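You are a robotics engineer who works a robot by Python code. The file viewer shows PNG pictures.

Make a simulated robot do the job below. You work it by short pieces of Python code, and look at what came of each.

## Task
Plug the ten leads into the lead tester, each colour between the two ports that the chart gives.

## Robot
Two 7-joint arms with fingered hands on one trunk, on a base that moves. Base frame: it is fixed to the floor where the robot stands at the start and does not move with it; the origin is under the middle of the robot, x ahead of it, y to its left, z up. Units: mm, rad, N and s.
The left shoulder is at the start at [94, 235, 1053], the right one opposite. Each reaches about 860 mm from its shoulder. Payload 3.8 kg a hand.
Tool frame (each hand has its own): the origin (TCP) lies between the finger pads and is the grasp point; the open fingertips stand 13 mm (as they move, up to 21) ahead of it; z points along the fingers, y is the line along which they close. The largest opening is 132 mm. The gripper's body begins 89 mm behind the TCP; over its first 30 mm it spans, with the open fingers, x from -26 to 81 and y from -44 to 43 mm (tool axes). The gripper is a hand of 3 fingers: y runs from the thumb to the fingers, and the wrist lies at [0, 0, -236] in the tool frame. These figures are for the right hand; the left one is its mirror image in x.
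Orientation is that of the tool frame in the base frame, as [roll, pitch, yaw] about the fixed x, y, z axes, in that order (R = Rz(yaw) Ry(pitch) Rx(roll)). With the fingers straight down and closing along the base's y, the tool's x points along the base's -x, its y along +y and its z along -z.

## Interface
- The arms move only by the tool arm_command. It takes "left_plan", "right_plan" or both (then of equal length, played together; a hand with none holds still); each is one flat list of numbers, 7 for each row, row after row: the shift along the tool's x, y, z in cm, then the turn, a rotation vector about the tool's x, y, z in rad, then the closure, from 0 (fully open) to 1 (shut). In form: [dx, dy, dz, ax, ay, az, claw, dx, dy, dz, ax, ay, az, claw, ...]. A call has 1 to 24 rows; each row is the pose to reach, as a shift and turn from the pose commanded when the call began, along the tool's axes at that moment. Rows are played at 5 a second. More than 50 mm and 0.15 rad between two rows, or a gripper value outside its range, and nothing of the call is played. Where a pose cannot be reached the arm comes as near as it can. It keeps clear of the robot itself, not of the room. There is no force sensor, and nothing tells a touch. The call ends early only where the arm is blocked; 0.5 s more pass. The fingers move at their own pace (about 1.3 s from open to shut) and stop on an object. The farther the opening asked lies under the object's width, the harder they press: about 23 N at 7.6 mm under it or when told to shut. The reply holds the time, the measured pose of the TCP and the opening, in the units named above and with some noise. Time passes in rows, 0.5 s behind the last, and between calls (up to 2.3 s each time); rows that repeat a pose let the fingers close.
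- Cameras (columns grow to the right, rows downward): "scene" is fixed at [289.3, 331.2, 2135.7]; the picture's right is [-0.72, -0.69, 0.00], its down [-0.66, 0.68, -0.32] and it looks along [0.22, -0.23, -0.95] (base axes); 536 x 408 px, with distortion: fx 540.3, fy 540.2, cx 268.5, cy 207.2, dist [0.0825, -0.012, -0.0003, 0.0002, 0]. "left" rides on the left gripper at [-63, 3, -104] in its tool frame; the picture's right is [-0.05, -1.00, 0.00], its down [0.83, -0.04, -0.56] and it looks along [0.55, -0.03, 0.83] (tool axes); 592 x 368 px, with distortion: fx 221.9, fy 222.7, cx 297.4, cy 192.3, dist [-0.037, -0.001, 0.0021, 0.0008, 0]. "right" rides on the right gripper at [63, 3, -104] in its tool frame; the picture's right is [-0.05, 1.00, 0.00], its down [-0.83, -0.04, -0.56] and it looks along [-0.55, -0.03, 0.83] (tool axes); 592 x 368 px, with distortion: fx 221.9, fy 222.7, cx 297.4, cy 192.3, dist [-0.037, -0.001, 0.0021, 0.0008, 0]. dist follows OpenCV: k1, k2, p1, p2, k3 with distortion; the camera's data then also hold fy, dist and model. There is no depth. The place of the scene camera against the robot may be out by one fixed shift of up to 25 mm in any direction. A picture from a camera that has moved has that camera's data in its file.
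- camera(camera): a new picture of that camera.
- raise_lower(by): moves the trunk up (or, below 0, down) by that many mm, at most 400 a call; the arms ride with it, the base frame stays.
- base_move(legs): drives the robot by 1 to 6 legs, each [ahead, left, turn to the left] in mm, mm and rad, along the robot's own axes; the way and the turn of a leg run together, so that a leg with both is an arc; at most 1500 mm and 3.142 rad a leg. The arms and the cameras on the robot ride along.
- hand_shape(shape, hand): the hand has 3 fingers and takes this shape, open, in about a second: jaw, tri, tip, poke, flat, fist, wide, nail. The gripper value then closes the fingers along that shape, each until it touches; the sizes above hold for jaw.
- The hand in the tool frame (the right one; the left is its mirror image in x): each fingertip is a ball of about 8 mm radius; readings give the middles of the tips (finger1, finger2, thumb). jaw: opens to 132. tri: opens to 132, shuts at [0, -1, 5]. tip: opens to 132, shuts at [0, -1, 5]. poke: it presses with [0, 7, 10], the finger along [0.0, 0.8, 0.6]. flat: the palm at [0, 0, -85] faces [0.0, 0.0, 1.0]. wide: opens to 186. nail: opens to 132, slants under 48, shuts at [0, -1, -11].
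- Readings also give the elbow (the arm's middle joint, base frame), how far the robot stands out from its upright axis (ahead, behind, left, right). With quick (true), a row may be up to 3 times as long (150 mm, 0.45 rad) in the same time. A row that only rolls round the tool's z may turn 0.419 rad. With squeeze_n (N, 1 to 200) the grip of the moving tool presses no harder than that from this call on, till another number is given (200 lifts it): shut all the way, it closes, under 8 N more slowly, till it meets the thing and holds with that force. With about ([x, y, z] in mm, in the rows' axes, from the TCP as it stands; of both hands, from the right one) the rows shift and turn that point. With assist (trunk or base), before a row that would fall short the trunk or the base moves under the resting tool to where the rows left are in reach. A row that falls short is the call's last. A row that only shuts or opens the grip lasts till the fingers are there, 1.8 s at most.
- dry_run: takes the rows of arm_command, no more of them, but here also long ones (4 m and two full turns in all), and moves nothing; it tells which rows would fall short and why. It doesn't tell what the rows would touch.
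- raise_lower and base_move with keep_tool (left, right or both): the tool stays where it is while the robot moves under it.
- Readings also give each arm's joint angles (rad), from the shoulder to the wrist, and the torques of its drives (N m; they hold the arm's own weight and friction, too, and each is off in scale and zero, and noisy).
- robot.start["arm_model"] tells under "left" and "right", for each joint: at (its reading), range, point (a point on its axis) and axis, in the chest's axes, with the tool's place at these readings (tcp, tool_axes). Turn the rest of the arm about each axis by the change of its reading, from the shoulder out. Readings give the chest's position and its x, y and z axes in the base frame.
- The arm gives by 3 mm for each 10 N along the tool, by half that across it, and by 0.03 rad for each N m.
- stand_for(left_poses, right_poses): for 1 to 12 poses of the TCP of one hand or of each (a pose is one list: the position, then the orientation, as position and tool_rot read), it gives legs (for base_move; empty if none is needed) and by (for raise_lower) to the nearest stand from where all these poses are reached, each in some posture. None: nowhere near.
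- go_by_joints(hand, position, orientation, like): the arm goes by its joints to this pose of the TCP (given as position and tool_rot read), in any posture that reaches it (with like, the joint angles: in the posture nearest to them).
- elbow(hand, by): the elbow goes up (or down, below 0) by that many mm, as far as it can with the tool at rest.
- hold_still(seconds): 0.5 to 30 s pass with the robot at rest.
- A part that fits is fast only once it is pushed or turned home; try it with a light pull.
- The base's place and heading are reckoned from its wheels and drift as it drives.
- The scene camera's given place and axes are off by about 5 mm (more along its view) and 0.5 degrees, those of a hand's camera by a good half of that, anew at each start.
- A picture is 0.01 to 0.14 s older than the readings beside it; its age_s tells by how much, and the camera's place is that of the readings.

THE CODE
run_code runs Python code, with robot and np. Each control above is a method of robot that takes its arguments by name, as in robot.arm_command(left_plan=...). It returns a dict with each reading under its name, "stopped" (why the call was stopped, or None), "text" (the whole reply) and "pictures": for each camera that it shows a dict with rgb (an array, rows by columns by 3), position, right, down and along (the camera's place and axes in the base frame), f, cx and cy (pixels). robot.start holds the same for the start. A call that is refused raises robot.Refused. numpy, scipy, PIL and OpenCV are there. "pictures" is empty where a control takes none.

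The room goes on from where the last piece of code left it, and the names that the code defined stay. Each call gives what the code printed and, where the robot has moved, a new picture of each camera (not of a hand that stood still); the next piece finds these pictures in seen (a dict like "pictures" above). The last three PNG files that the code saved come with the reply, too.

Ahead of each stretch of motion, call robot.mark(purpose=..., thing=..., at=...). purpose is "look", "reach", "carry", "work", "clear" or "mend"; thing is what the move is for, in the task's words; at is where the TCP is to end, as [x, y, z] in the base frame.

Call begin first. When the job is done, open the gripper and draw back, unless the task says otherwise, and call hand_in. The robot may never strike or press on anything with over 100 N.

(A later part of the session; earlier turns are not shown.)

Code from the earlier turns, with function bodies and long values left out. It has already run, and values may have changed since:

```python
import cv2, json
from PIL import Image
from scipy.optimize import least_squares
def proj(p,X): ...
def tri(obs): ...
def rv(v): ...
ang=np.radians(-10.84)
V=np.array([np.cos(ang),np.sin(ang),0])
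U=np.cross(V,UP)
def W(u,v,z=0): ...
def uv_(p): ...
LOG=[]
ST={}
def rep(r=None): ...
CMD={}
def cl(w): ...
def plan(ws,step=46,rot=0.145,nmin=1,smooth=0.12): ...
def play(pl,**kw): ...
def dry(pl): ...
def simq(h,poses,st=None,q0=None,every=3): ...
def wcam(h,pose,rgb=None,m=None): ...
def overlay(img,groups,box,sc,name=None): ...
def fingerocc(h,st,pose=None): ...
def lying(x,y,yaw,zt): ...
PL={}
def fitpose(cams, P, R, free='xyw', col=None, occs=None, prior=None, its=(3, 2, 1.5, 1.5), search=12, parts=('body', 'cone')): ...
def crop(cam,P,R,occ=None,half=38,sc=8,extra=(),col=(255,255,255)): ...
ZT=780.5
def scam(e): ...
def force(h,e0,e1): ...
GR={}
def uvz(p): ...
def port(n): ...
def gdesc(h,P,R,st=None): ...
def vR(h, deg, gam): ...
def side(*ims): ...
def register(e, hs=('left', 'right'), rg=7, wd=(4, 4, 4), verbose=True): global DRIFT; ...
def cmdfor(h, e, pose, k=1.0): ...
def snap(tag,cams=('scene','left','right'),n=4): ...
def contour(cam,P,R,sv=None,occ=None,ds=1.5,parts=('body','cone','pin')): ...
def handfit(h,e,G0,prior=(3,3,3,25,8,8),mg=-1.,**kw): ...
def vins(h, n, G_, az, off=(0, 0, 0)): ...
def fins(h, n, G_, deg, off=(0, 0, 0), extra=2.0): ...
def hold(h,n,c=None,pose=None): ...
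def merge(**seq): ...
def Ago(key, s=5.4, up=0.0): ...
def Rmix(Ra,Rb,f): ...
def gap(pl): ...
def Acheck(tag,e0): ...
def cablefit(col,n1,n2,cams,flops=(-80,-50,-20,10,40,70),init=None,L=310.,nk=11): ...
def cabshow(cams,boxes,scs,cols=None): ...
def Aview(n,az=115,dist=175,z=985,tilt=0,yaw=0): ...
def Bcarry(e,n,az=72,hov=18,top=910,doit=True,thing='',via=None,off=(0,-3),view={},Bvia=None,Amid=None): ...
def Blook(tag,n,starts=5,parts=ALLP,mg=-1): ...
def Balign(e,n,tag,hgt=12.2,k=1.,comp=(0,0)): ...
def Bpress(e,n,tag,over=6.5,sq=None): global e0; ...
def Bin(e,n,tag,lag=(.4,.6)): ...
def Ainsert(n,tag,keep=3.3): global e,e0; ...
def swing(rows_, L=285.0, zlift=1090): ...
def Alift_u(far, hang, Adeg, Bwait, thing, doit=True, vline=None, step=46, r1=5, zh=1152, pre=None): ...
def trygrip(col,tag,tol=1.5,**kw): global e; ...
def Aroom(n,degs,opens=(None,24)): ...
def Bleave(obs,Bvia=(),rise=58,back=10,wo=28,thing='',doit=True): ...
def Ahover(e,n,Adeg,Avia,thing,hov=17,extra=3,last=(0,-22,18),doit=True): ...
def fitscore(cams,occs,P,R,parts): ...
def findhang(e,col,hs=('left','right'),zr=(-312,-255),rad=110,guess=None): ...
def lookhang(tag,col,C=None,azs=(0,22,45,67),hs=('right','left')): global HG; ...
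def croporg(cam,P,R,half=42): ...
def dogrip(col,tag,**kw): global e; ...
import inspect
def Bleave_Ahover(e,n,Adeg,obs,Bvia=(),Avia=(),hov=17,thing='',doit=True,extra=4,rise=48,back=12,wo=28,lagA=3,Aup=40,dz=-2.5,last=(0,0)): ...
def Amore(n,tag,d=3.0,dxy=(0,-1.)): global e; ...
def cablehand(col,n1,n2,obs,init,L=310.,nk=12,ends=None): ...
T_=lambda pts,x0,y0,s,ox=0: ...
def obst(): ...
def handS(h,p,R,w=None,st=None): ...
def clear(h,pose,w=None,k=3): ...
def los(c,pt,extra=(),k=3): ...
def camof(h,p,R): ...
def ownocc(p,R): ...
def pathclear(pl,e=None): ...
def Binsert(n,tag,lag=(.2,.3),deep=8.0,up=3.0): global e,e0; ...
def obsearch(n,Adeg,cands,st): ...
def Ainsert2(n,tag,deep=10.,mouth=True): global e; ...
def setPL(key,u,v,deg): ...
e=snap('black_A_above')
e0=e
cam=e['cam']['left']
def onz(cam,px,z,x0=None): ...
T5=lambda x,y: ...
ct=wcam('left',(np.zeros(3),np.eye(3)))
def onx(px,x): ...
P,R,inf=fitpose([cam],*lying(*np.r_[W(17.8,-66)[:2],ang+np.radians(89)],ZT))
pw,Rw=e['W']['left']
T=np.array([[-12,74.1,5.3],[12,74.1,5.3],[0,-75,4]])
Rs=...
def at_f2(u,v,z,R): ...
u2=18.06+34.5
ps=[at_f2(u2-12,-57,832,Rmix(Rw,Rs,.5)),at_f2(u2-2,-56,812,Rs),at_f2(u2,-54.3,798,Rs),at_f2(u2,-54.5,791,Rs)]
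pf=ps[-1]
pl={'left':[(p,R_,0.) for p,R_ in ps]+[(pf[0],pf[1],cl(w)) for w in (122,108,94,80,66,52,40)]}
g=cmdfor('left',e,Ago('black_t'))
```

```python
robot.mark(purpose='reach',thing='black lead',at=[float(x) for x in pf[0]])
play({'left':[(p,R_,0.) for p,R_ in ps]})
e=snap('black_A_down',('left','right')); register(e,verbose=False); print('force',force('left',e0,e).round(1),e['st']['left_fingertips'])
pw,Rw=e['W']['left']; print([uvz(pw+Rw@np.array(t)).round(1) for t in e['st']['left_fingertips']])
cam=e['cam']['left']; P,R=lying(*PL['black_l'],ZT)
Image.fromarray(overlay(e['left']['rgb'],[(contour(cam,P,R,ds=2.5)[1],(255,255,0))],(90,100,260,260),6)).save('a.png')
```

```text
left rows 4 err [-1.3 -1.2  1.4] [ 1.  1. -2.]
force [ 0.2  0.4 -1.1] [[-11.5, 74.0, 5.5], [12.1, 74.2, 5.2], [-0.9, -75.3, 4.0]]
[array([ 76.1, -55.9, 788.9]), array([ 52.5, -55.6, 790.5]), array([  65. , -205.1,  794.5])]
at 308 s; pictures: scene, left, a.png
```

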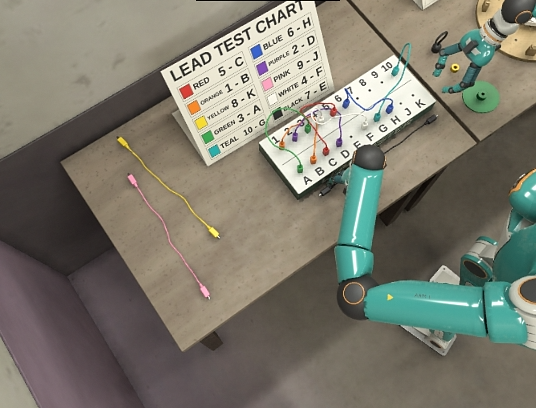

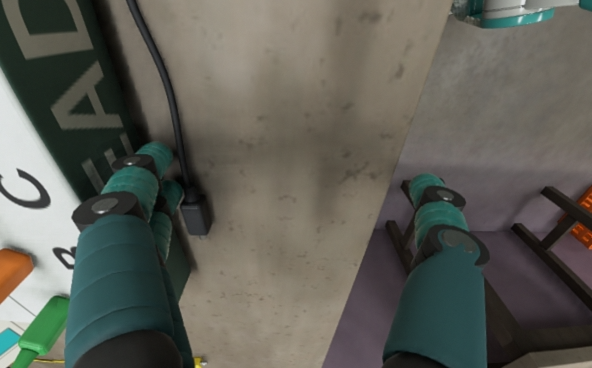

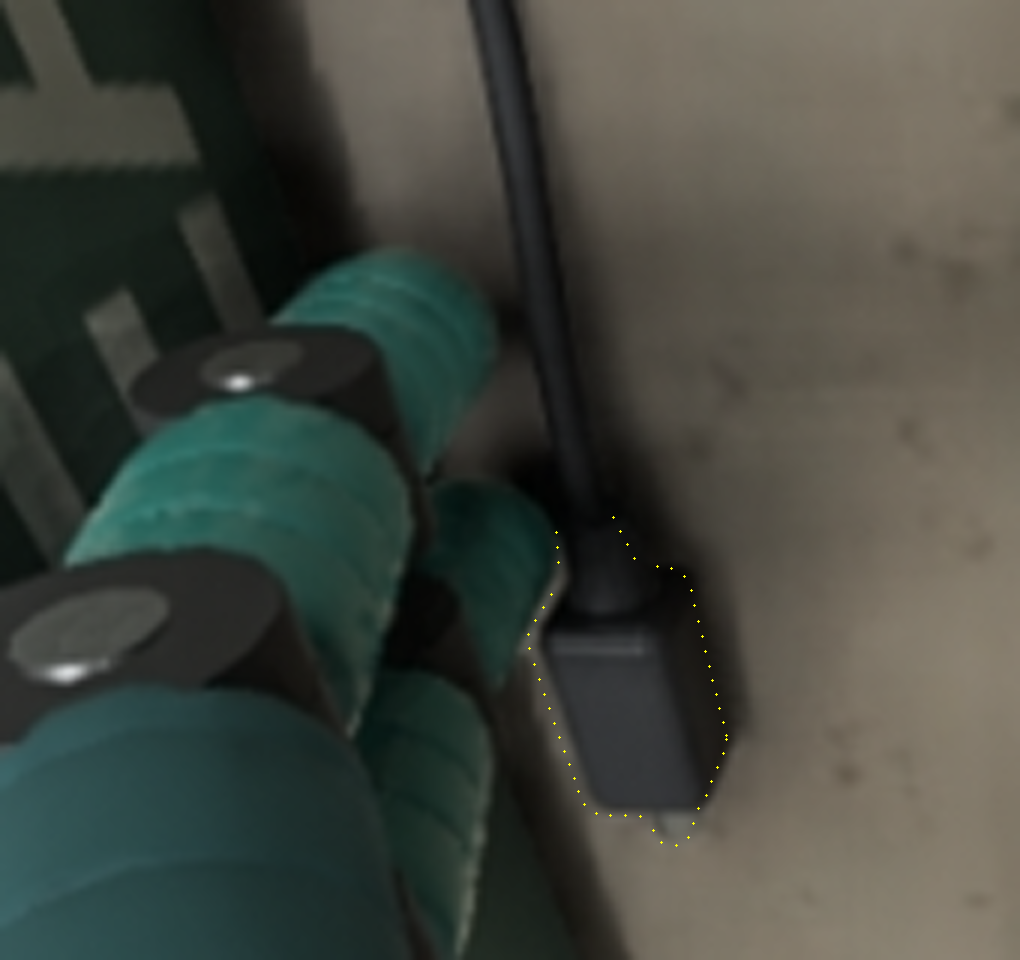

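```python
robot.mark(purpose='work',thing='black lead, swept clear of the tester wall',at=[float(x) for x in pf[0]])
play({'left':[(pf[0]+[0,0,.6],pf[1],cl(w)) for w in (122,108,94,80,66,52,40)]})
e=snap('black_A_swept',('left','right')); register(e,verbose=False); print('force',force('left',e0,e).round(1),e['st']['left_fingertips'])
pw,Rw=e['W']['left']; print([uvz(pw+Rw@np.array(t)).round(1) for t in e['st']['left_fingertips']])
Image.fromarray(cv2.resize(e['left']['rgb'][100:270,190:380],None,fx=6,fy=6,interpolation=cv2.INTER_CUBIC)).save('a.png')
```

```text
left rows 7 err [-1.2  0.1  0.7] [ 1.  1. -0.]
force [ 0.7  0.2 -2.2] [[-11.6, 26.9, 4.6], [11.7, 26.9, 4.3], [0.4, -28.7, 4.1]]
[array([  74.7, -103.2,  791.5]), array([  51.4, -103.1,  793.1]), array([  62.6, -158.7,  793.9])]
at 313 s; pictures: scene, left, a.png
```

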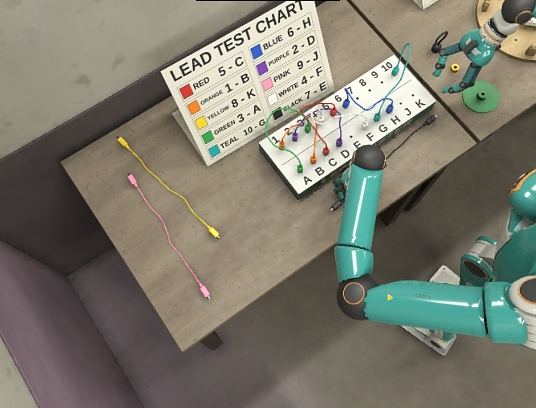

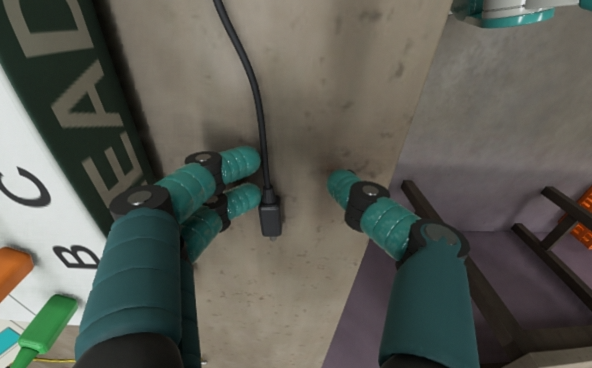

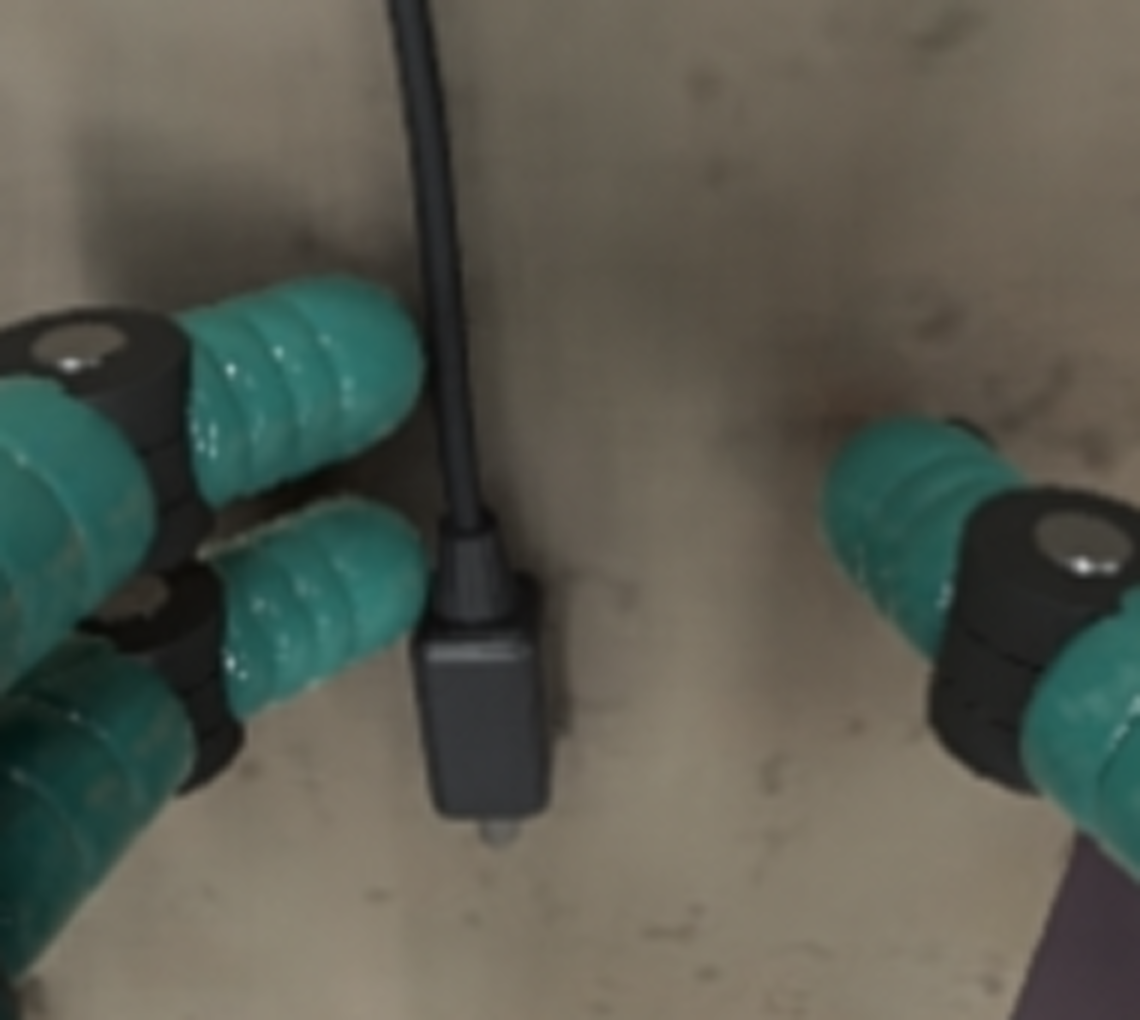

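```python
cam=e['cam']['left']; occ=fingerocc('left',e['st'],e['W']['left'])
best=None
for u0 in (16,18,20):
  for v0 in (-115,-113):
    P,R,inf=fitpose([cam],*lying(*np.r_[W(u0,v0)[:2],ang+np.radians(90)],ZT),occs=[occ]); print(uvz(P).round(1),round(np.degrees(np.arctan2(R[1,0],R[0,0])-ang),1),inf)
    if best is None or inf['rms']<best[0]: best=(inf['rms'],P,R)
_,P,R=best; PL['black_l']=np.r_[P[:2],np.arctan2(R[1,0],R[0,0])]
P2,R2,inf=fitpose([cam],P,R,free='all',occs=[occ],prior=np.array([5,5,5,10,10,10])); print('free',uvz(P2).round(1),inf)
Image.fromarray(crop(cam,P,R,occ,col=(255,255,0))).save('a.png')
g=Ago('black_l',5.0); print(uvz(g[0]).round(1))
for w in (40,23):
    C,r=handS('left',g[0],g[1],w); o=np.array([uvz(c) for c in C]); d=np.hypot(np.maximum(-44-o[:,1],0),np.maximum(o[:,2]-830,0))-r; print(w,'wall clearance',d.min().round(1))
```

```text
[  17.3 -116.3  787.4] 92.9 {'rms': 0.67, 'n': 96, 'sd': array([0.09, 0.13, 0.16])}
[  17.7 -113.6  787.4] 90.0 {'rms': 0.67, 'n': 90, 'sd': array([0.17, 0.24, 0.28])}
[  17.3 -116.3  787.4] 92.9 {'rms': 0.67, 'n': 96, 'sd': array([0.09, 0.13, 0.16])}
[  17.6 -114.   787.4] 89.0 {'rms': 0.73, 'n': 92, 'sd': array([0.17, 0.21, 0.24])}
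[  17.3 -116.3  787.4] 92.9 {'rms': 0.67, 'n': 96, 'sd': array([0.09, 0.13, 0.16])}
[  17.4 -115.1  787.4] 90.3 {'rms': 0.66, 'n': 96, 'sd': array([0.23, 0.17, 0.29])}
free [  16.4 -116.3  787.2] {'rms': 0.52, 'n': 99, 'sd': array([0.94, 0.07, 1.11, 1.17, 1.6 , 0.34])}
[  34.7 -114.2  795.2]
40 wall clearance 12.8
23 wall clearance 19.3
at 313 s; pictures: a.png
```

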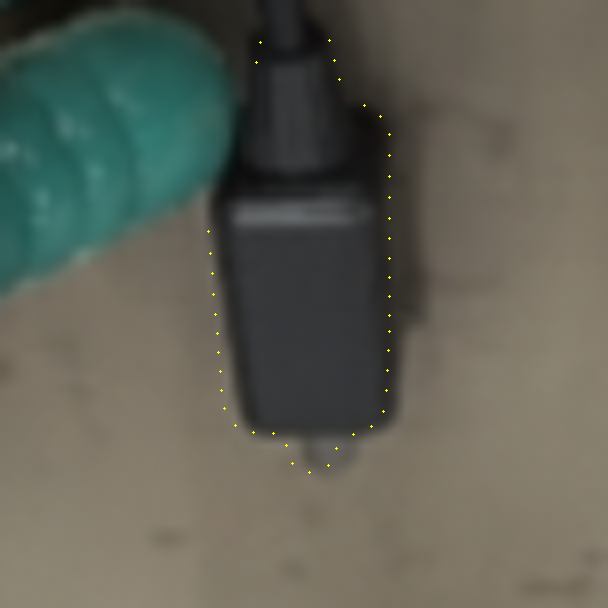

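```python
setPL('black_l',17.2,-116.3,92.9)
g=cmdfor('left',e,Ago('black_l',5.0)); p=g[0]; p0,R0c=CMD['left']; pp=p.copy(); pp[2]=790.
pl={'left':[(p0+9*V-3*U+[0,0,1.5],Rmix(R0c,g[1],.4),cl(38)),(p+13*U+[0,0,3.5],Rmix(R0c,g[1],.85),cl(32)),(p+1*U+[0,0,2],g[1],cl(25)),(p-[0,0,1.5],g[1],cl(23)),(pp,g[1],cl(23)),(pp,g[1],1.)]}
print([uvz(x[0]).round(1).tolist() for x in pl['left']])
robot.mark(purpose='reach',thing='black lead',at=[float(x) for x in p])
play(pl,squeeze_n=15); e=Acheck('black_A_grip',e0)
```

```text
[[52.0, -119.1, 798.2], [39.0, -112.8, 798.0], [27.0, -112.8, 796.5], [26.0, -112.8, 793.0], [26.0, -112.8, 790.0], [26.0, -112.8, 790.0]]
left rows 6 err [-0.1  1.1  2.9] [ 1. -0.  1.]
force [ 1.  -0.6  1.6]
left gam -85.3 side -1.5 | f1 [-29.4 -13.8  -0.4] f2 [ -5.3 -11.6   2.3] th [-17.4  14.5   3.2] | tip [27.1  0.3  7. ] {'rms': 0.66, 'n': 153, 'sd': array([0.48, 0.09, 0.64, 0.48, 0.42, 0.12]), 'score': [0.49, 0.49, 0.49, 0.44], 'tipspread': array([0. , 0. , 0. , 0.5])}
tilt 4.7 yaw 1.5 roll 1.7 | f1 [-29.4 -13.8  -0.4] f2 [ -5.3 -11.6   2.3] th [-17.4  14.5   3.2] | tip [27.1  0.3  7. ] [17.3  0.6  6.2] [[-11.7, 15.1, 4.6], [12.5, 12.4, 3.8], [-0.1, -13.4, 1.1]]
at 315 s; pictures: scene, left, a.png
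```

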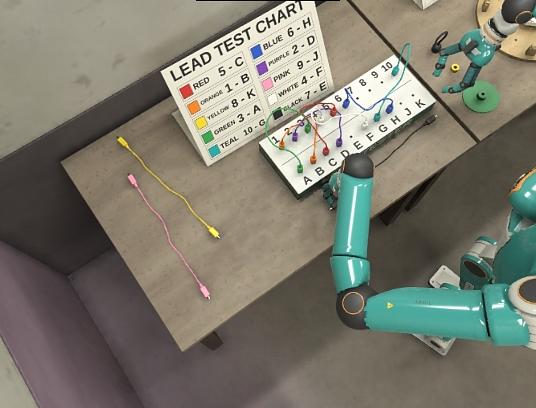

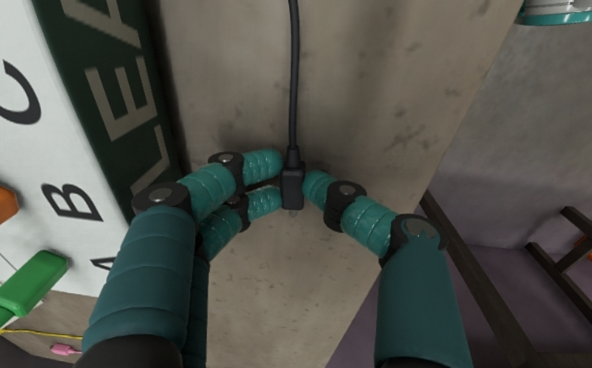

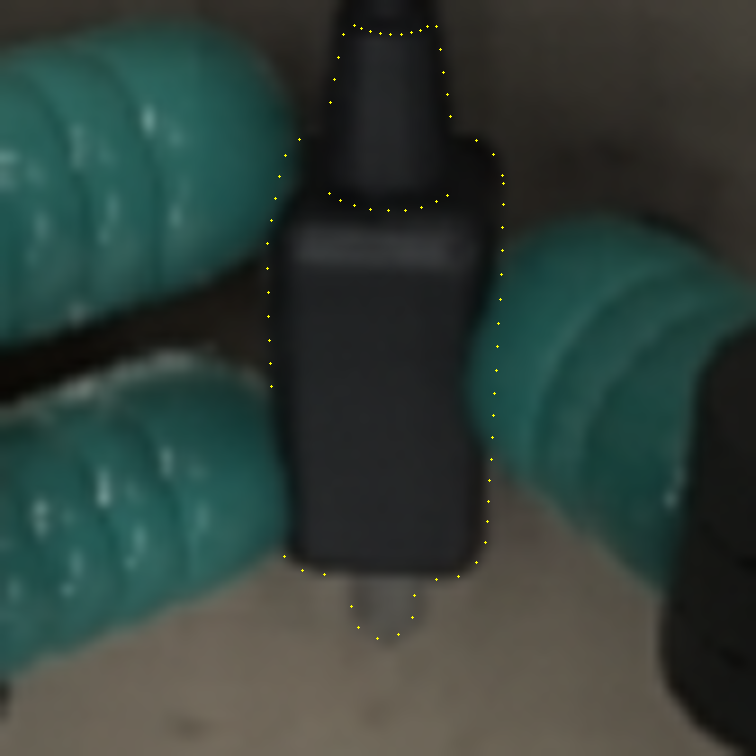

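```python
pl=Alift_u(407,(285,-85),-85,(W(368,-105,895),vR('right',74,26),cl(36)),'black lead',doit=False,vline=-105)
print([uvz(x[0]).round().astype(int).tolist() for x in pl['right']]); pathclear(pl)
```

```text
17 gap 118.0 sway [ 7. 19.]
   left 0 [ 1.13  0.83 -0.9   1.73  1.11 -1.63  0.8 ] 0.000 [-146. -360. 1028.]
   left 8 [ 1.16  0.64 -0.45  1.76  1.75 -1.41  0.89] 0.000 [-106. -328. 1016.]
   left 16 [ 1.12  0.53 -0.22  1.71  1.94 -1.27  0.88] 0.000 [ -81. -323.  995.]
   right 0 [ 1.23  1.48 -1.12  1.98  1.77 -0.85 -2.05] 0.000 [ 780. -210. 1167.]
   right 16 [ 1.32  1.39 -1.18  2.3   1.35 -0.95 -1.33] 0.000 [ 757. -187. 1162.]
[[28, -112, 800], [34, -111, 828], [48, -109, 861], [65, -106, 892], [92, -105, 922], [127, -105, 950], [162, -105, 978], [198, -105, 1005], [234, -105, 1029], [269, -105, 1053], [298, -105, 1082], [310, -105, 1119], [301, -102, 1144], [279, -97, 1151], [258, -92, 1152], [245, -90, 1152], [240, -89, 1152]]
dry 17 rows: every row is in reach
[[421, -26, 896], [421, -26, 896], [421, -26, 896], [421, -26, 896], [421, -26, 896], [421, -26, 896], [421, -26, 896], [421, -26, 896], [421, -26, 896], [417, -31, 896], [407, -47, 896], [393, -68, 896], [379, -88, 895], [371, -101, 895], [368, -105, 895], [368, -105, 895], [368, -105, 895]]
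left 59 59 57 64 74 98 120 137 155 148 152 172 191 201 208 213 215
right 83 83 83 83 83 83 83 83 83 85 94 95 99 104 106 106 106
at 315 s; pictures: scene
```

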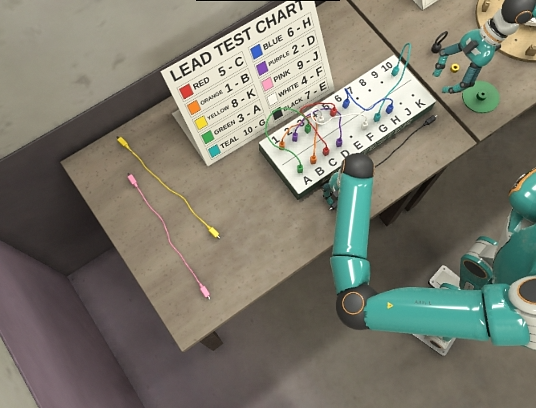

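```python
ra=pl['left']; rb=plan({'right':[(W(368,-105,895),vR('right',74,26),cl(36))]},nmin=6)['right']
pl=merge(left=ra,right=hold('right',13)+rb); print(gap(pl).min())
if dry(pl):
    robot.mark(purpose='carry',thing='black lead',at=[float(x) for x in ra[-1][0]]); play(pl); rep()
e=snap('black_hang0'); register(e,verbose=False)
Image.fromarray(side(cv2.resize(e['right']['rgb'][120:300,210:390],None,fx=4,fy=4,interpolation=cv2.INTER_CUBIC),cv2.resize(e['left']['rgb'][180:360,210:390],None,fx=4,fy=4,interpolation=cv2.INTER_CUBIC))).save('a.png')
```

```text
146.0
dry 19 rows: every row is in reach
left rows 19 err [-0.6  1.   0.8] [ 1.  3. -4.]
right rows 19 err [-0.3 -0.9 -0.5] [ 3. -3. -1.]
left uvz [ 239.3  -89.7 1152.8] w 15.9 q [ 1.12  0.53 -0.22  1.72  1.94 -1.27  0.88] elb [ -84. -321.  996.]
right uvz [ 368.9 -105.1  894.5] w 35.6 q [ 1.29  1.39 -1.16  2.3   1.34 -0.96 -1.33] elb [ 758. -189. 1161.]
base uv [ 324. -542.] hd 14.9 chest [23.4, -331.4, 1154.8] out [552.0, 280.0, 409.0, 577.0]
at 320 s; pictures: scene, right, left, a.png
```

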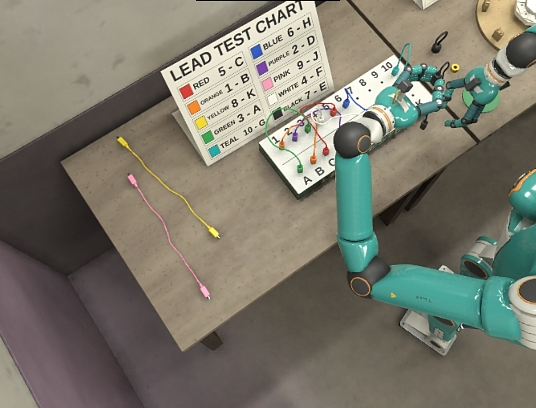

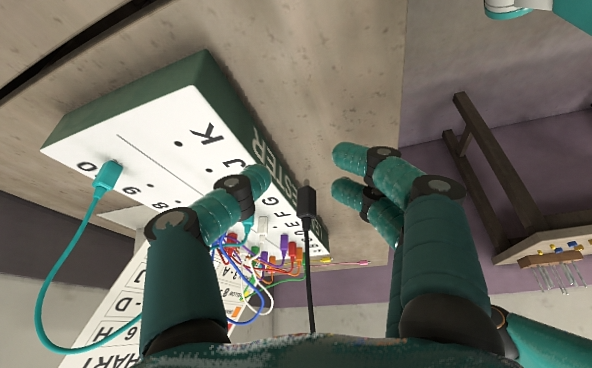

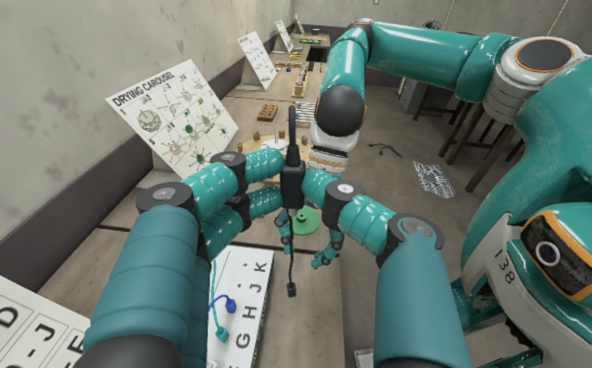

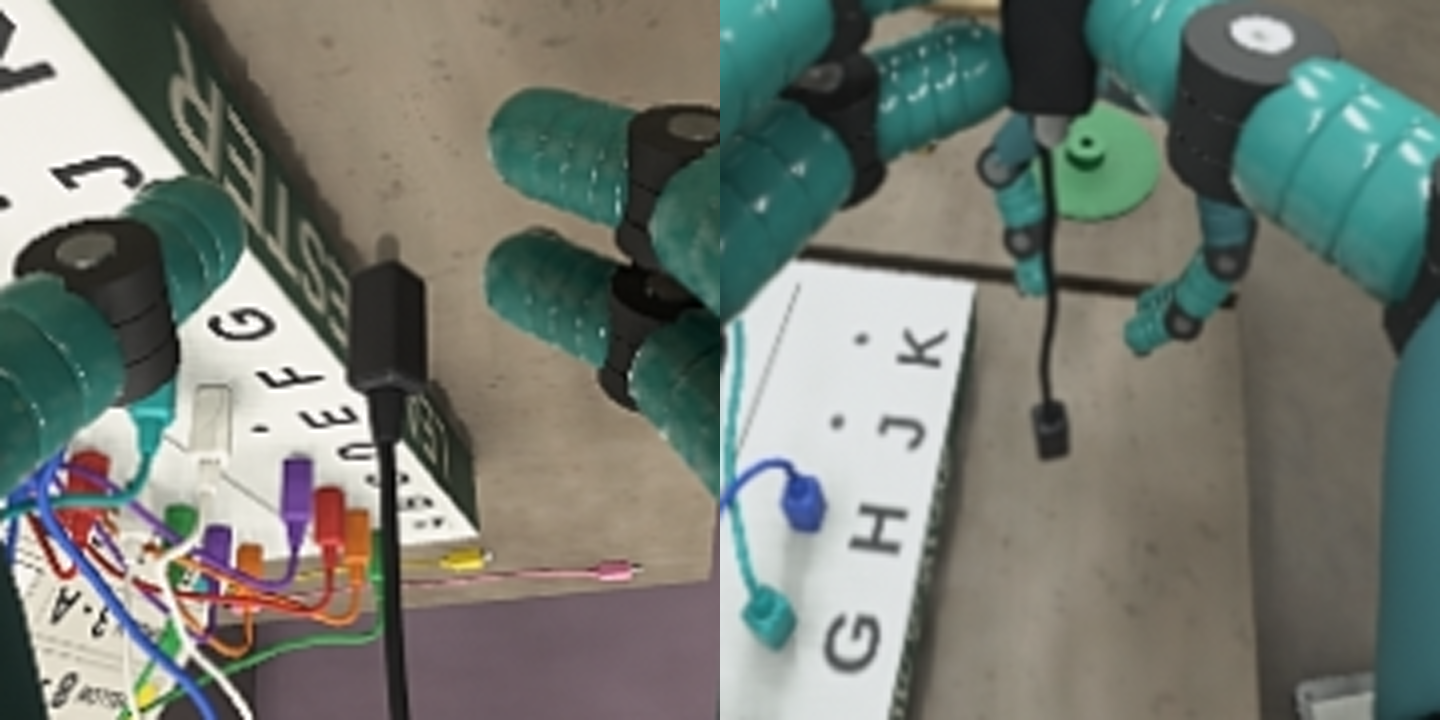

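```python
print(ST['left_fingertips'],ST['left_width'])
e=snap('black_hang1'); register(e,verbose=False)
G0=GR['left']; GR['left'],im=handfit('left',e,G0,mg=-2,prior=(3,2,2,8,5,5),spread=(1,1,1,3,2,2),n=6); print(gdesc('left',*GR['left'],e['st']),GR['left'][0].round(1))
Image.fromarray(side(im,cv2.resize(e['right']['rgb'][120:300,210:390],None,fx=3,fy=3,interpolation=cv2.INTER_CUBIC),cv2.resize(e['left']['rgb'][180:360,210:390],None,fx=3,fy=3,interpolation=cv2.INTER_CUBIC))).save('a.png')
```

```text
[[-11.7, 15.1, 4.6], [12.5, 12.4, 3.8], [-0.7, -11.4, 1.2]] 15.9
left gam -88.4 side -1.8 | f1 [-29.7 -13.6   2.2] f2 [ -5.4 -11.6   3.5] th [-17.9  12.7   4.6] | tip [27.3  0.1  7.2] {'rms': 0.6, 'n': 144, 'sd': array([0.31, 0.06, 0.44, 0.55, 0.3 , 0.13]), 'score': [0.72, 0.72, 0.71, 0.71], 'tipspread': array([0. , 0.1, 0.1, 0.1])}
tilt 1.6 yaw 1.8 roll 2.8 | f1 [-29.7 -13.6   2.2] f2 [ -5.4 -11.6   3.5] th [-17.9  12.7   4.6] | tip [27.3  0.1  7.2] [17.5  0.5  6.9]
at 322 s; pictures: a.png
```

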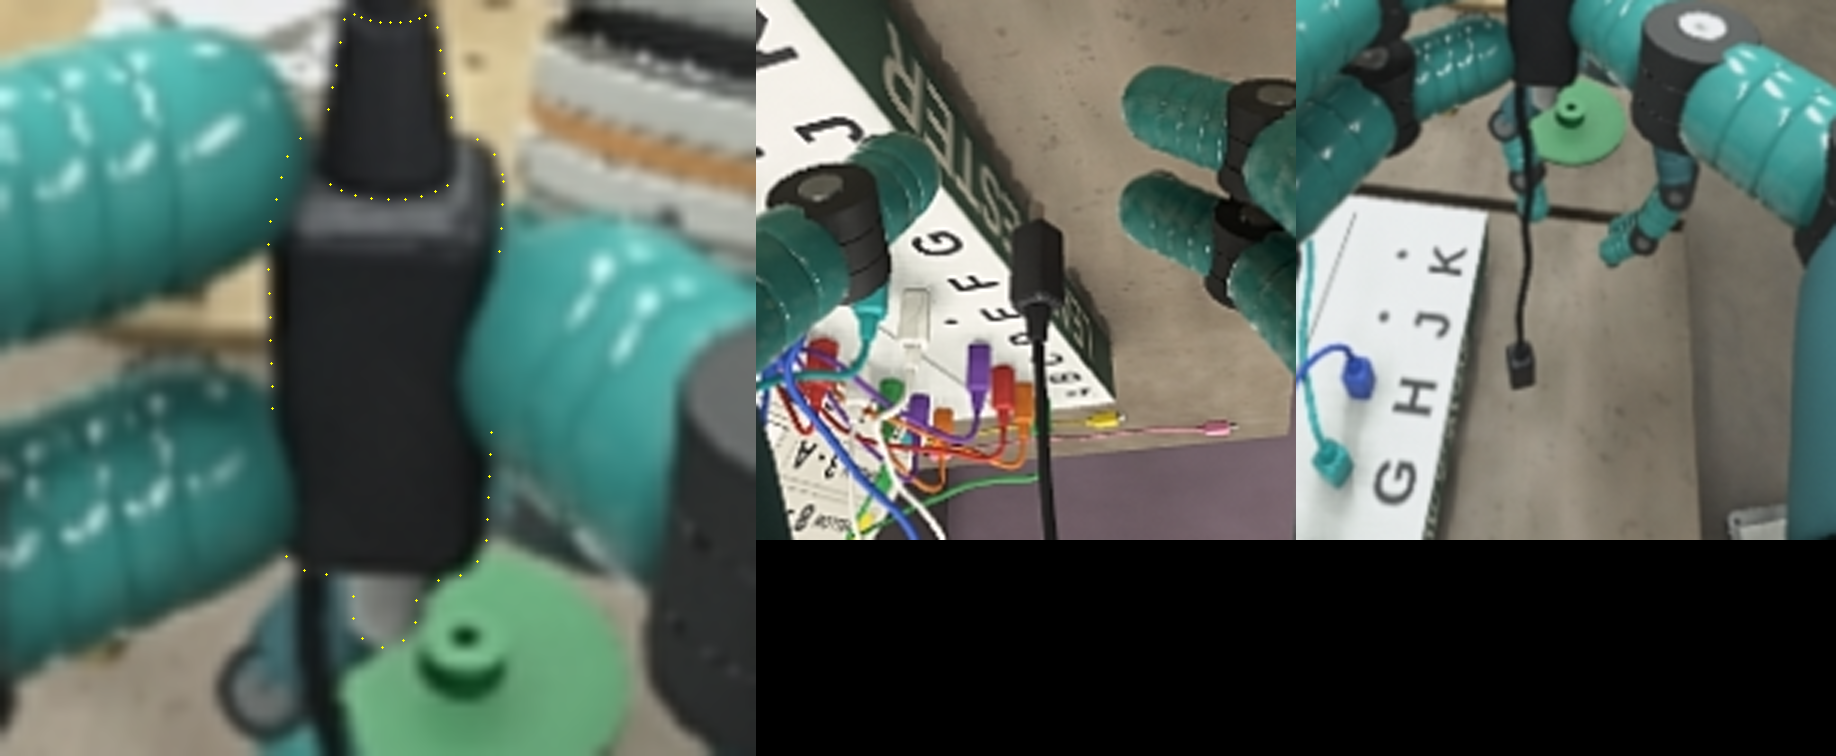

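```python
C,res=tri([(e['cam']['right'],(303.2,208.8)),(e['cam']['left'],(284.5,302.2))]); print(uvz(C).round(1),res)
e=lookhang('black_hang2','black',C=C)
```

```text
[296.2 -84.7 873. ] [array([ 0.2, -0. ]), array([-0.1, -0. ])]
face [297.3 -85.5 859.6] lean 3.2 to -153, face az 19.5 {'rms': 0.46, 'n': 127, 'sd': array([0.18, 0.18, 0.13, 1.29, 0.39, 0.54])}
at 322 s; pictures: a.png
```

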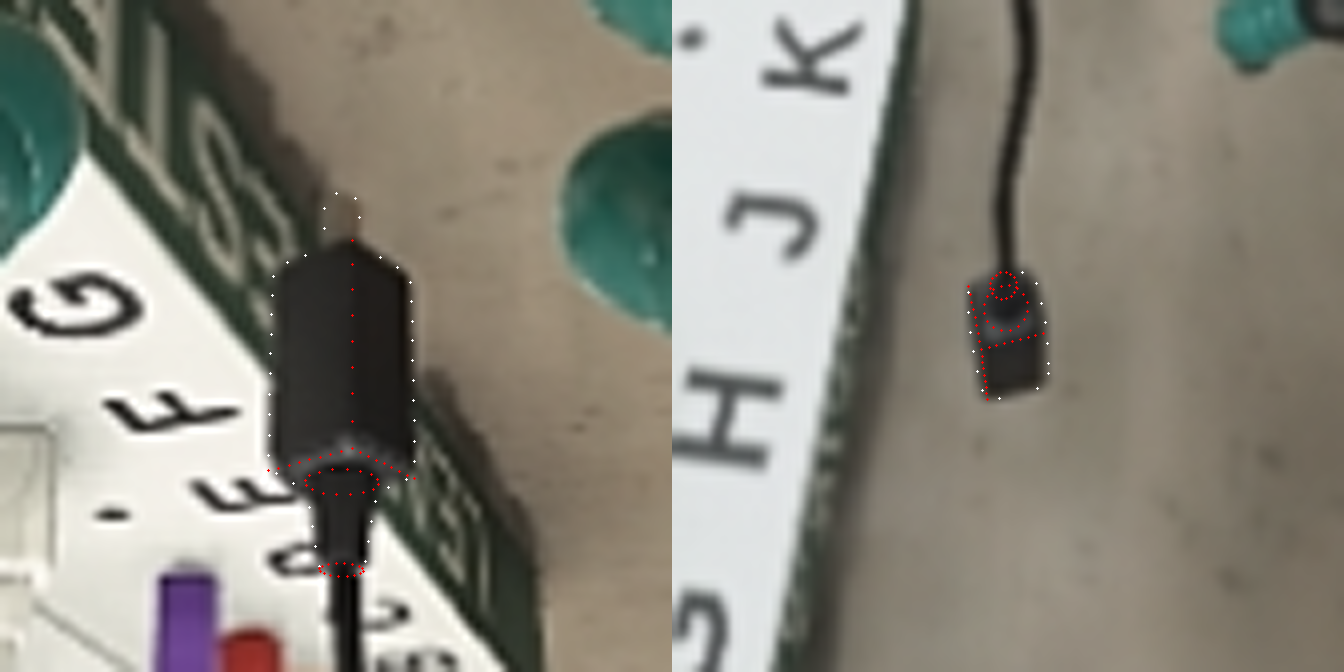

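```python
LG={d['tag']:d for d in LOG}; e1=LG['blue_done']; e2=LG['black_A_above']
cams=[e1['cam']['left'],e2['cam']['right'],e['cam']['right'],scam(e2),e['cam']['left']]
cablefit('blue','6','H',cams)
Image.fromarray(cabshow([e1['cam']['left'],e2['cam']['right'],e['cam']['right'],scam(e2)],[(0,0,330,200),(220,170,340,340),(190,190,320,340),(280,50,430,160)],[2,3,3,3],['blue','white'])).save('a.png')
```

```text
blue cost 204 [[207, 85, 868], [225, 74, 892], [250, 47, 895], [260, 17, 902], [284, 18, 890], [289, 9, 867], [290, 8, 889], [272, 27, 889], [277, 12, 897], [291, 4, 868]]
at 322 s; pictures: a.png
```

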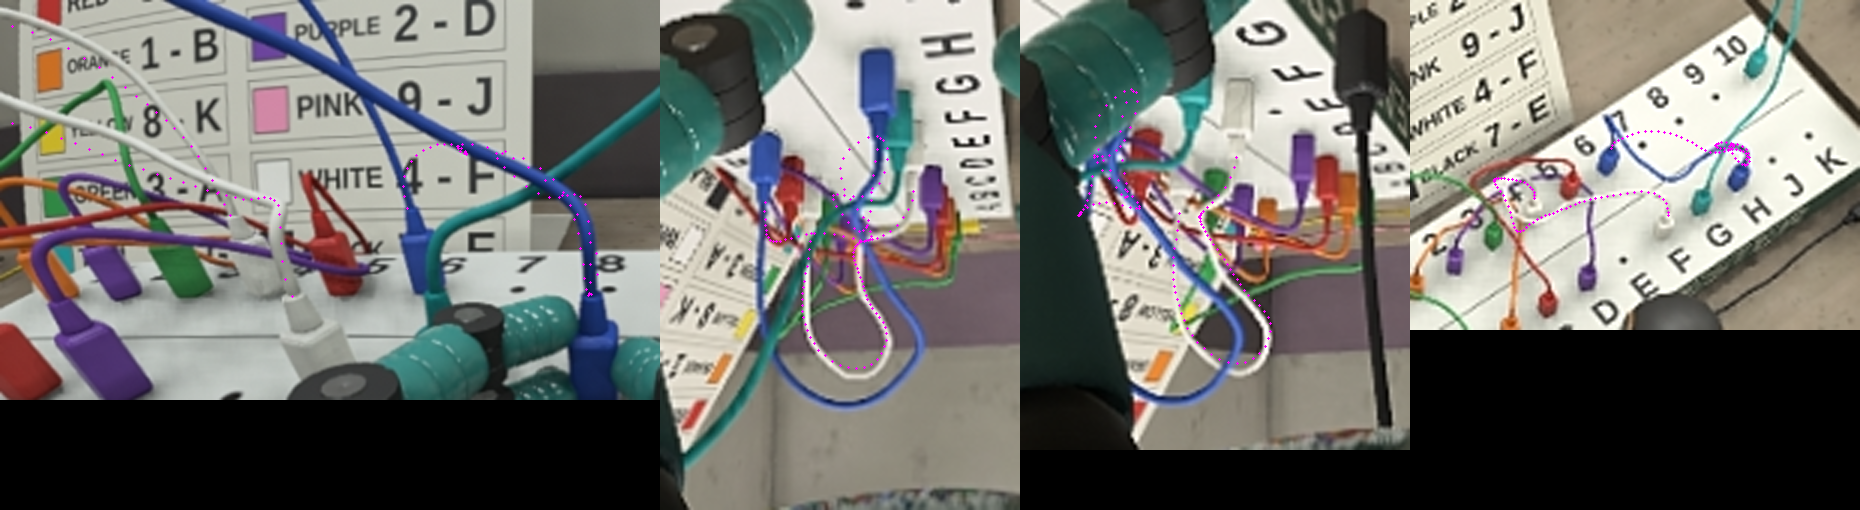

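```python
cablehand('blue','6','H',[(e1['cam']['left'],T_([(590,280),(580,205),(520,165),(440,130),(350,80),(270,35),(200,0),(408,200),(370,100),(335,45),(300,0)],0,0,2)),
 (e2['cam']['right'],T_([(878,150),(875,190),(860,215),(875,260),(905,305),(920,345),(900,385),(850,405),(800,390),(772,350),(760,290),(763,220)],220,170,3,660)),
 (e['cam']['right'],T_([(1115,170),(1150,220),(1200,280),(1235,330),(1228,375),(1190,400),(1145,398)],190,190,3,1020)),
 (scam(e2),T_([(1745,158),(1730,150),(1705,165),(1675,180),(1650,172),(1625,145),(1610,118),(1610,140)],280,50,3,1410))],[(195,85,920),(180,70,975),(190,25,975),(225,10,930),(275,12,893)])
Image.fromarray(cabshow([e1['cam']['left'],e2['cam']['right'],e['cam']['right'],scam(e2)],[(0,0,330,200),(220,170,340,340),(190,190,320,340),(280,50,430,160)],[2,3,3,3],['blue'])).save('a.png')
for az in (40,55,72,90,105):
    t=vins('right','7',GR['right'],az,(0,0,0)); print(az,clear('right',t),'open',clear('right',t,24),'los',los(camof('right',*t),port('7')))
for d in (0,3,6):
    t=fins('left','E',GR['left'],d,(0,0,0),3); print('E',d,clear('left',t),clear('left',t,21))
```

```text
blue cost 9 [[207, 85, 868], [204, 88, 898], [196, 85, 927], [182, 79, 952], [174, 56, 967], [174, 27, 962], [189, 8, 948], [216, 4, 934], [241, 11, 916], [270, 16, 899], [291, 7, 882]]
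40 [(-3.0, 'teal'), (-2.0, '6'), (0.0, 'blue')] open [(-3.0, 'teal'), (-1.0, '6'), (1.0, 'blue')] los [(34.0, '6'), (58.0, 'blue'), (70.0, 'purp')]
55 [(4.0, '6'), (4.0, 'teal'), (10.0, 'blue')] open [(4.0, 'teal'), (5.0, '6'), (9.0, 'blue')] los [(34.0, '6'), (58.0, 'blue'), (70.0, 'purp')]
72 [(10.0, '6'), (20.0, 'blue'), (21.0, 'G')] open [(10.0, '6'), (18.0, 'blue'), (23.0, 'teal')] los [(34.0, '6'), (57.0, 'blue'), (70.0, 'purp')]
90 [(18.0, '6'), (22.0, 'teal'), (23.0, 'blue')] open [(16.0, '6'), (23.0, 'blue'), (24.0, 'teal')] los [(34.0, '6'), (57.0, 'blue'), (70.0, 'purp')]
105 [(23.0, 'blue'), (24.0, 'G'), (25.0, '6')] open [(22.0, '6'), (23.0, 'blue'), (27.0, 'teal')] los [(34.0, '6'), (58.0, 'blue'), (70.0, 'purp')]
E 0 [(-0.0, 'D'), (6.0, 'purp'), (7.0, 'F')] [(-2.0, 'D'), (-0.0, 'F'), (4.0, 'purp')]
E 3 [(2.0, 'D'), (5.0, 'F'), (8.0, 'purp')] [(-2.0, 'F'), (-0.0, 'D'), (6.0, 'purp')]
E 6 [(3.0, 'D'), (4.0, 'F'), (9.0, 'purp')] [(-4.0, 'F'), (2.0, 'D'), (8.0, 'purp')]
at 322 s; pictures: a.png
```

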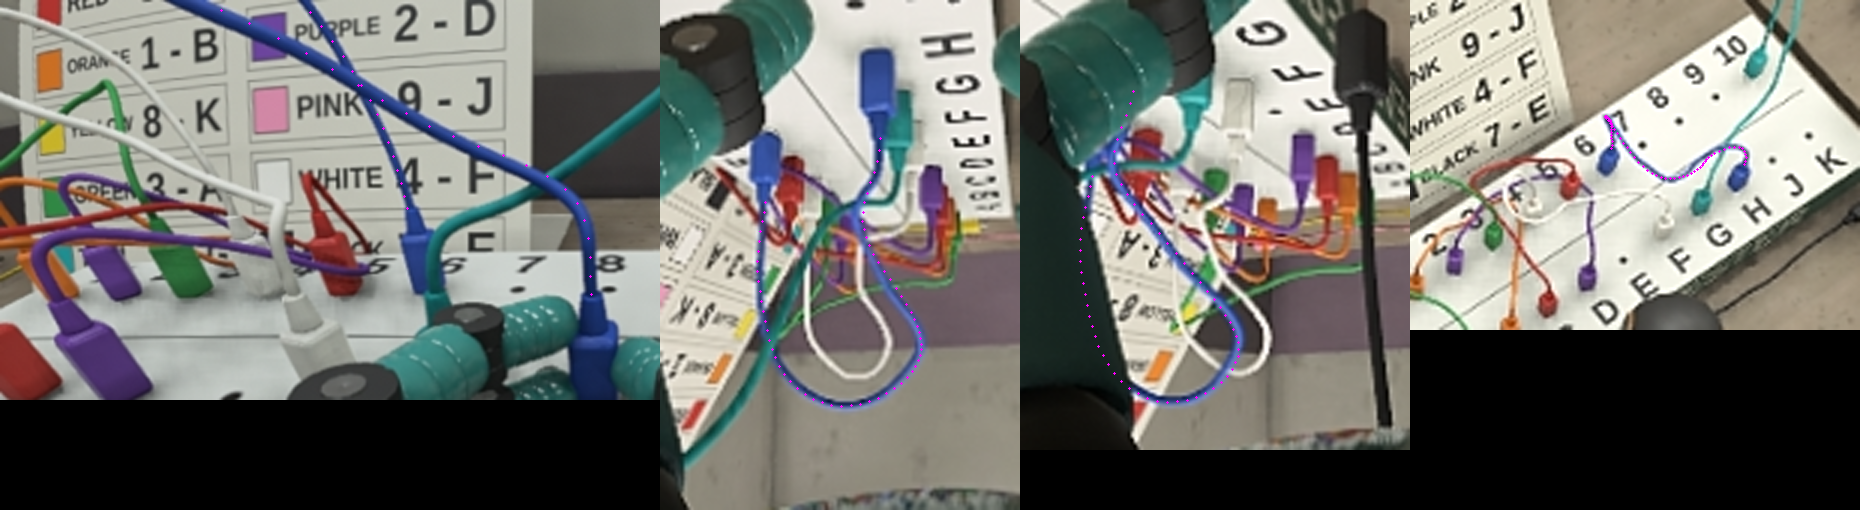

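```python
dogrip('black','black',pre=-27)
```

```text
grasp az 83
[[-55.0, -0.0, 46.0], [-45.0, -0.0, 36.0], [-30.0, 2.0, 25.0], [-10.0, 3.0, 14.0], [5.0, 3.0, 6.0], [9.0, 3.0, 3.0]]
   right 0 [ 1.31  1.36 -1.17  2.28  1.37 -0.98 -1.36] 0.000 [ 752. -182. 1157.]
   right 8 [ 1.45  1.05 -1.22  1.98  1.48 -1.14 -1.51] 0.000 [ 664. -130. 1133.]
dry 9 rows: every row is in reach
right rows 9 err [-0.1 -0.6 -1. ] [ 1. -0. -5.]
left uvz [ 239.4  -89.7 1152.9] w 15.9 q [ 1.13  0.53 -0.22  1.72  1.94 -1.26  0.88] elb [ -81. -319.  998.]
right uvz [290.3 -80.4 881.5] w 7.0 q [ 1.46  1.06 -1.23  1.99  1.48 -1.12 -1.5 ] elb [ 665. -131. 1135.]
base uv [ 324. -542.] hd 14.9 chest [23.9, -331.4, 1154.8] out [552.0, 280.0, 409.0, 500.0]
[[11.6, 12.0, 6.1], [-12.4, 9.3, 4.2], [0.8, -12.4, 3.0]]
mono gam 4.2 side -3.2 | f1 [-12.6  -2.2 -11.3] f2 [-16.1  17.9   1.8] th [-15.1  -3.5  15.4] | tip [ 6.3  1.6 28.4] [0.62, 0.61, 0.61, 0.61, 0.53]
gfit ('right',) gam 12.2 side -5.0 | f1 [-16.3  -5.2 -12.9] f2 [-23.   13.3   1.3] th [-19.5  -8.7  13.5] | tip [ 6.4  1.  33.1] sd [6.1 6.4 7.7] score [0.74, 0.74, 0.74] spread [0. 0. 0.]
at 325 s; pictures: scene, right, a.png
```

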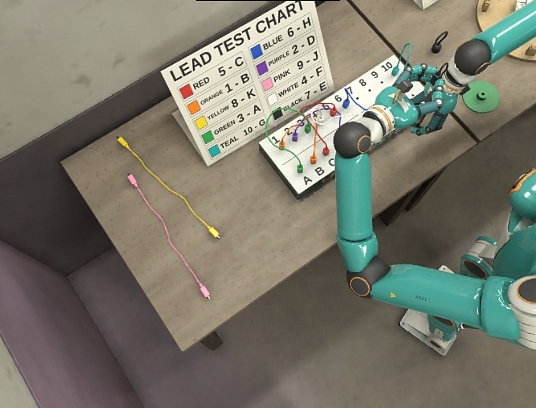

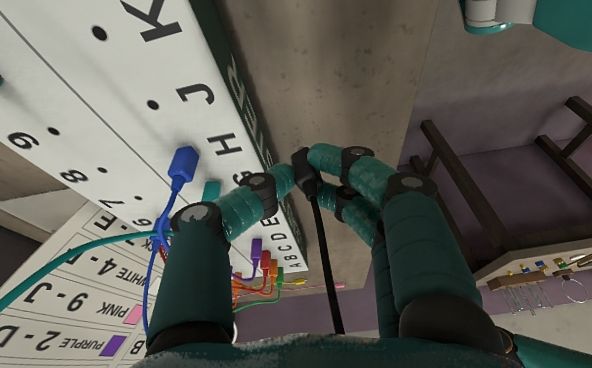

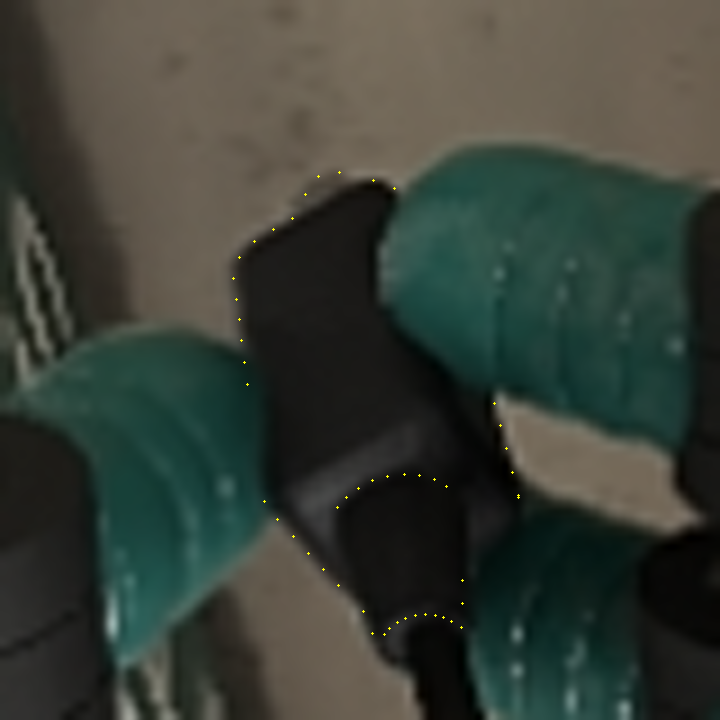

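```python
def viewsearch(n,baz,azs,zs,dists=(185,),ty=((9,14),),top=8):
    tb=vins('right',n,GR['right'],baz,(0,0,12)); Cb,rb_=handS('right',*tb); o=[]
    for az in azs:
      for z in zs:
        for d in dists:
          for tilt,yaw in ty:
            t=Aview(n,az,d,z,tilt,yaw); c=clear('left',t,k=1); l=los(camof('left',*t),port(n)+[0,0,3],ownocc(*t)+[('B',(Cb,rb_))])
            o.append((min(l[0][0],c[0][0]-5),az,z,d,tilt,yaw,uvz(t[0]).round(),c,l))
    o.sort(key=lambda x:-x[0])
    for x in o[:top]: print(*x[1:])
viewsearch('7',85,range(120,185,6),(880,895,910,930,950),(170,190))
```

```text
138 880 190 9 14 [122. -57. 880.] [(40.0, 'D')] [(18.0, 'white'), (19.0, 'B'), (20.0, 'F')]
132 895 190 9 14 [108. -43. 895.] [(25.0, 'org')] [(17.0, 'B'), (18.0, 'white'), (25.0, '6')]
156 880 170 9 14 [180. -71. 880.] [(65.0, 'F')] [(17.0, 'B'), (17.0, 'white'), (21.0, 'F')]
156 895 190 9 14 [172. -89. 895.] [(85.0, 'D')] [(17.0, 'B'), (17.0, 'white'), (21.0, 'F')]
162 880 190 9 14 [191. -96. 880.] [(86.0, 'F')] [(17.0, 'B'), (19.0, 'G'), (23.0, 'teal')]
132 880 190 9 14 [108. -43. 880.] [(21.0, 'org')] [(18.0, 'B'), (24.0, 'white'), (25.0, '6')]
138 880 170 9 14 [136. -42. 880.] [(25.0, 'D')] [(16.0, 'white'), (19.0, 'B'), (22.0, 'F')]
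156 880 190 9 14 [172. -89. 880.] [(82.0, 'D')] [(16.0, 'white'), (17.0, 'B'), (17.0, 'F')]
at 325 s; pictures: none, as the robot has not moved
```

```python
kw=dict(az=85,hov=18,top=924,off=(0,-1),via=W(280,-52,0),view=dict(az=156,dist=182,z=892,tilt=9),thing='black lead, plug for port 7',Amid=W(190,-88,1040))
pl=Bcarry(e,'7',doit=False,**kw); pathclear(pl)
print([uvz(x[0]).round().astype(int).tolist() for x in pl['left']])
```

```text
span [268. 238. 200. 172. 161. 158. 160. 167. 173. 176. 175. 175. 175. 175.] gap 53.0
   left 0 [ 1.1   0.54 -0.22  1.75  1.92 -1.24  0.89] 0.000 [ -85. -328.  991.]
   left 6 [ 0.67  0.62 -0.27  2.26  1.05 -0.84  1.49] 0.000 [-111. -450.  914.]
   left 12 [ 0.16  0.1  -0.4   2.18  0.   -0.63  1.61] 0.000 [  66. -582.  826.]
   left 13 [ 0.15  0.08 -0.4   2.16 -0.02 -0.61  1.61] 0.000 [  73. -585.  826.]
   right 0 [ 1.48  1.05 -1.22  1.97  1.5  -1.14 -1.52] 0.000 [ 663. -128. 1139.]
   right 6 [ 1.69  0.82 -1.2   1.34  1.73 -1.41 -1.92] 0.000 [ 575. -104. 1171.]
   right 12 [ 1.65  0.57 -1.25  0.85  1.7  -1.38 -2.22] 0.000 [ 502. -106. 1131.]
   right 13 [ 1.65  0.57 -1.25  0.84  1.7  -1.37 -2.23] 0.000 [ 502. -106. 1129.]
[[283, -80, 855], [281, -72, 874], [278, -61, 898], [274, -46, 915], [268, -21, 918], [262, 5, 921], [256, 31, 923], [249, 57, 925], [244, 79, 923], [243, 86, 903], [243, 86, 877], [243, 87, 855], [243, 87, 843], [243, 87, 838]]
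dry 14 rows: every row is in reach
left 184 174 161 148 135 124 114 104 87 77 73 77 75 74
right 50 44 43 43 38 20p-blue 19p-blue 40 43 32 25 20teal 206 186
[[238, -89, 1148], [233, -89, 1136], [226, -89, 1119], [218, -89, 1103], [211, -88, 1087], [204, -88, 1070], [196, -88, 1054], [190, -88, 1033], [185, -86, 1002], [180, -84, 970], [175, -83, 938], [172, -81, 912], [169, -80, 897], [169, -80, 892]]
at 325 s; pictures: scene
```

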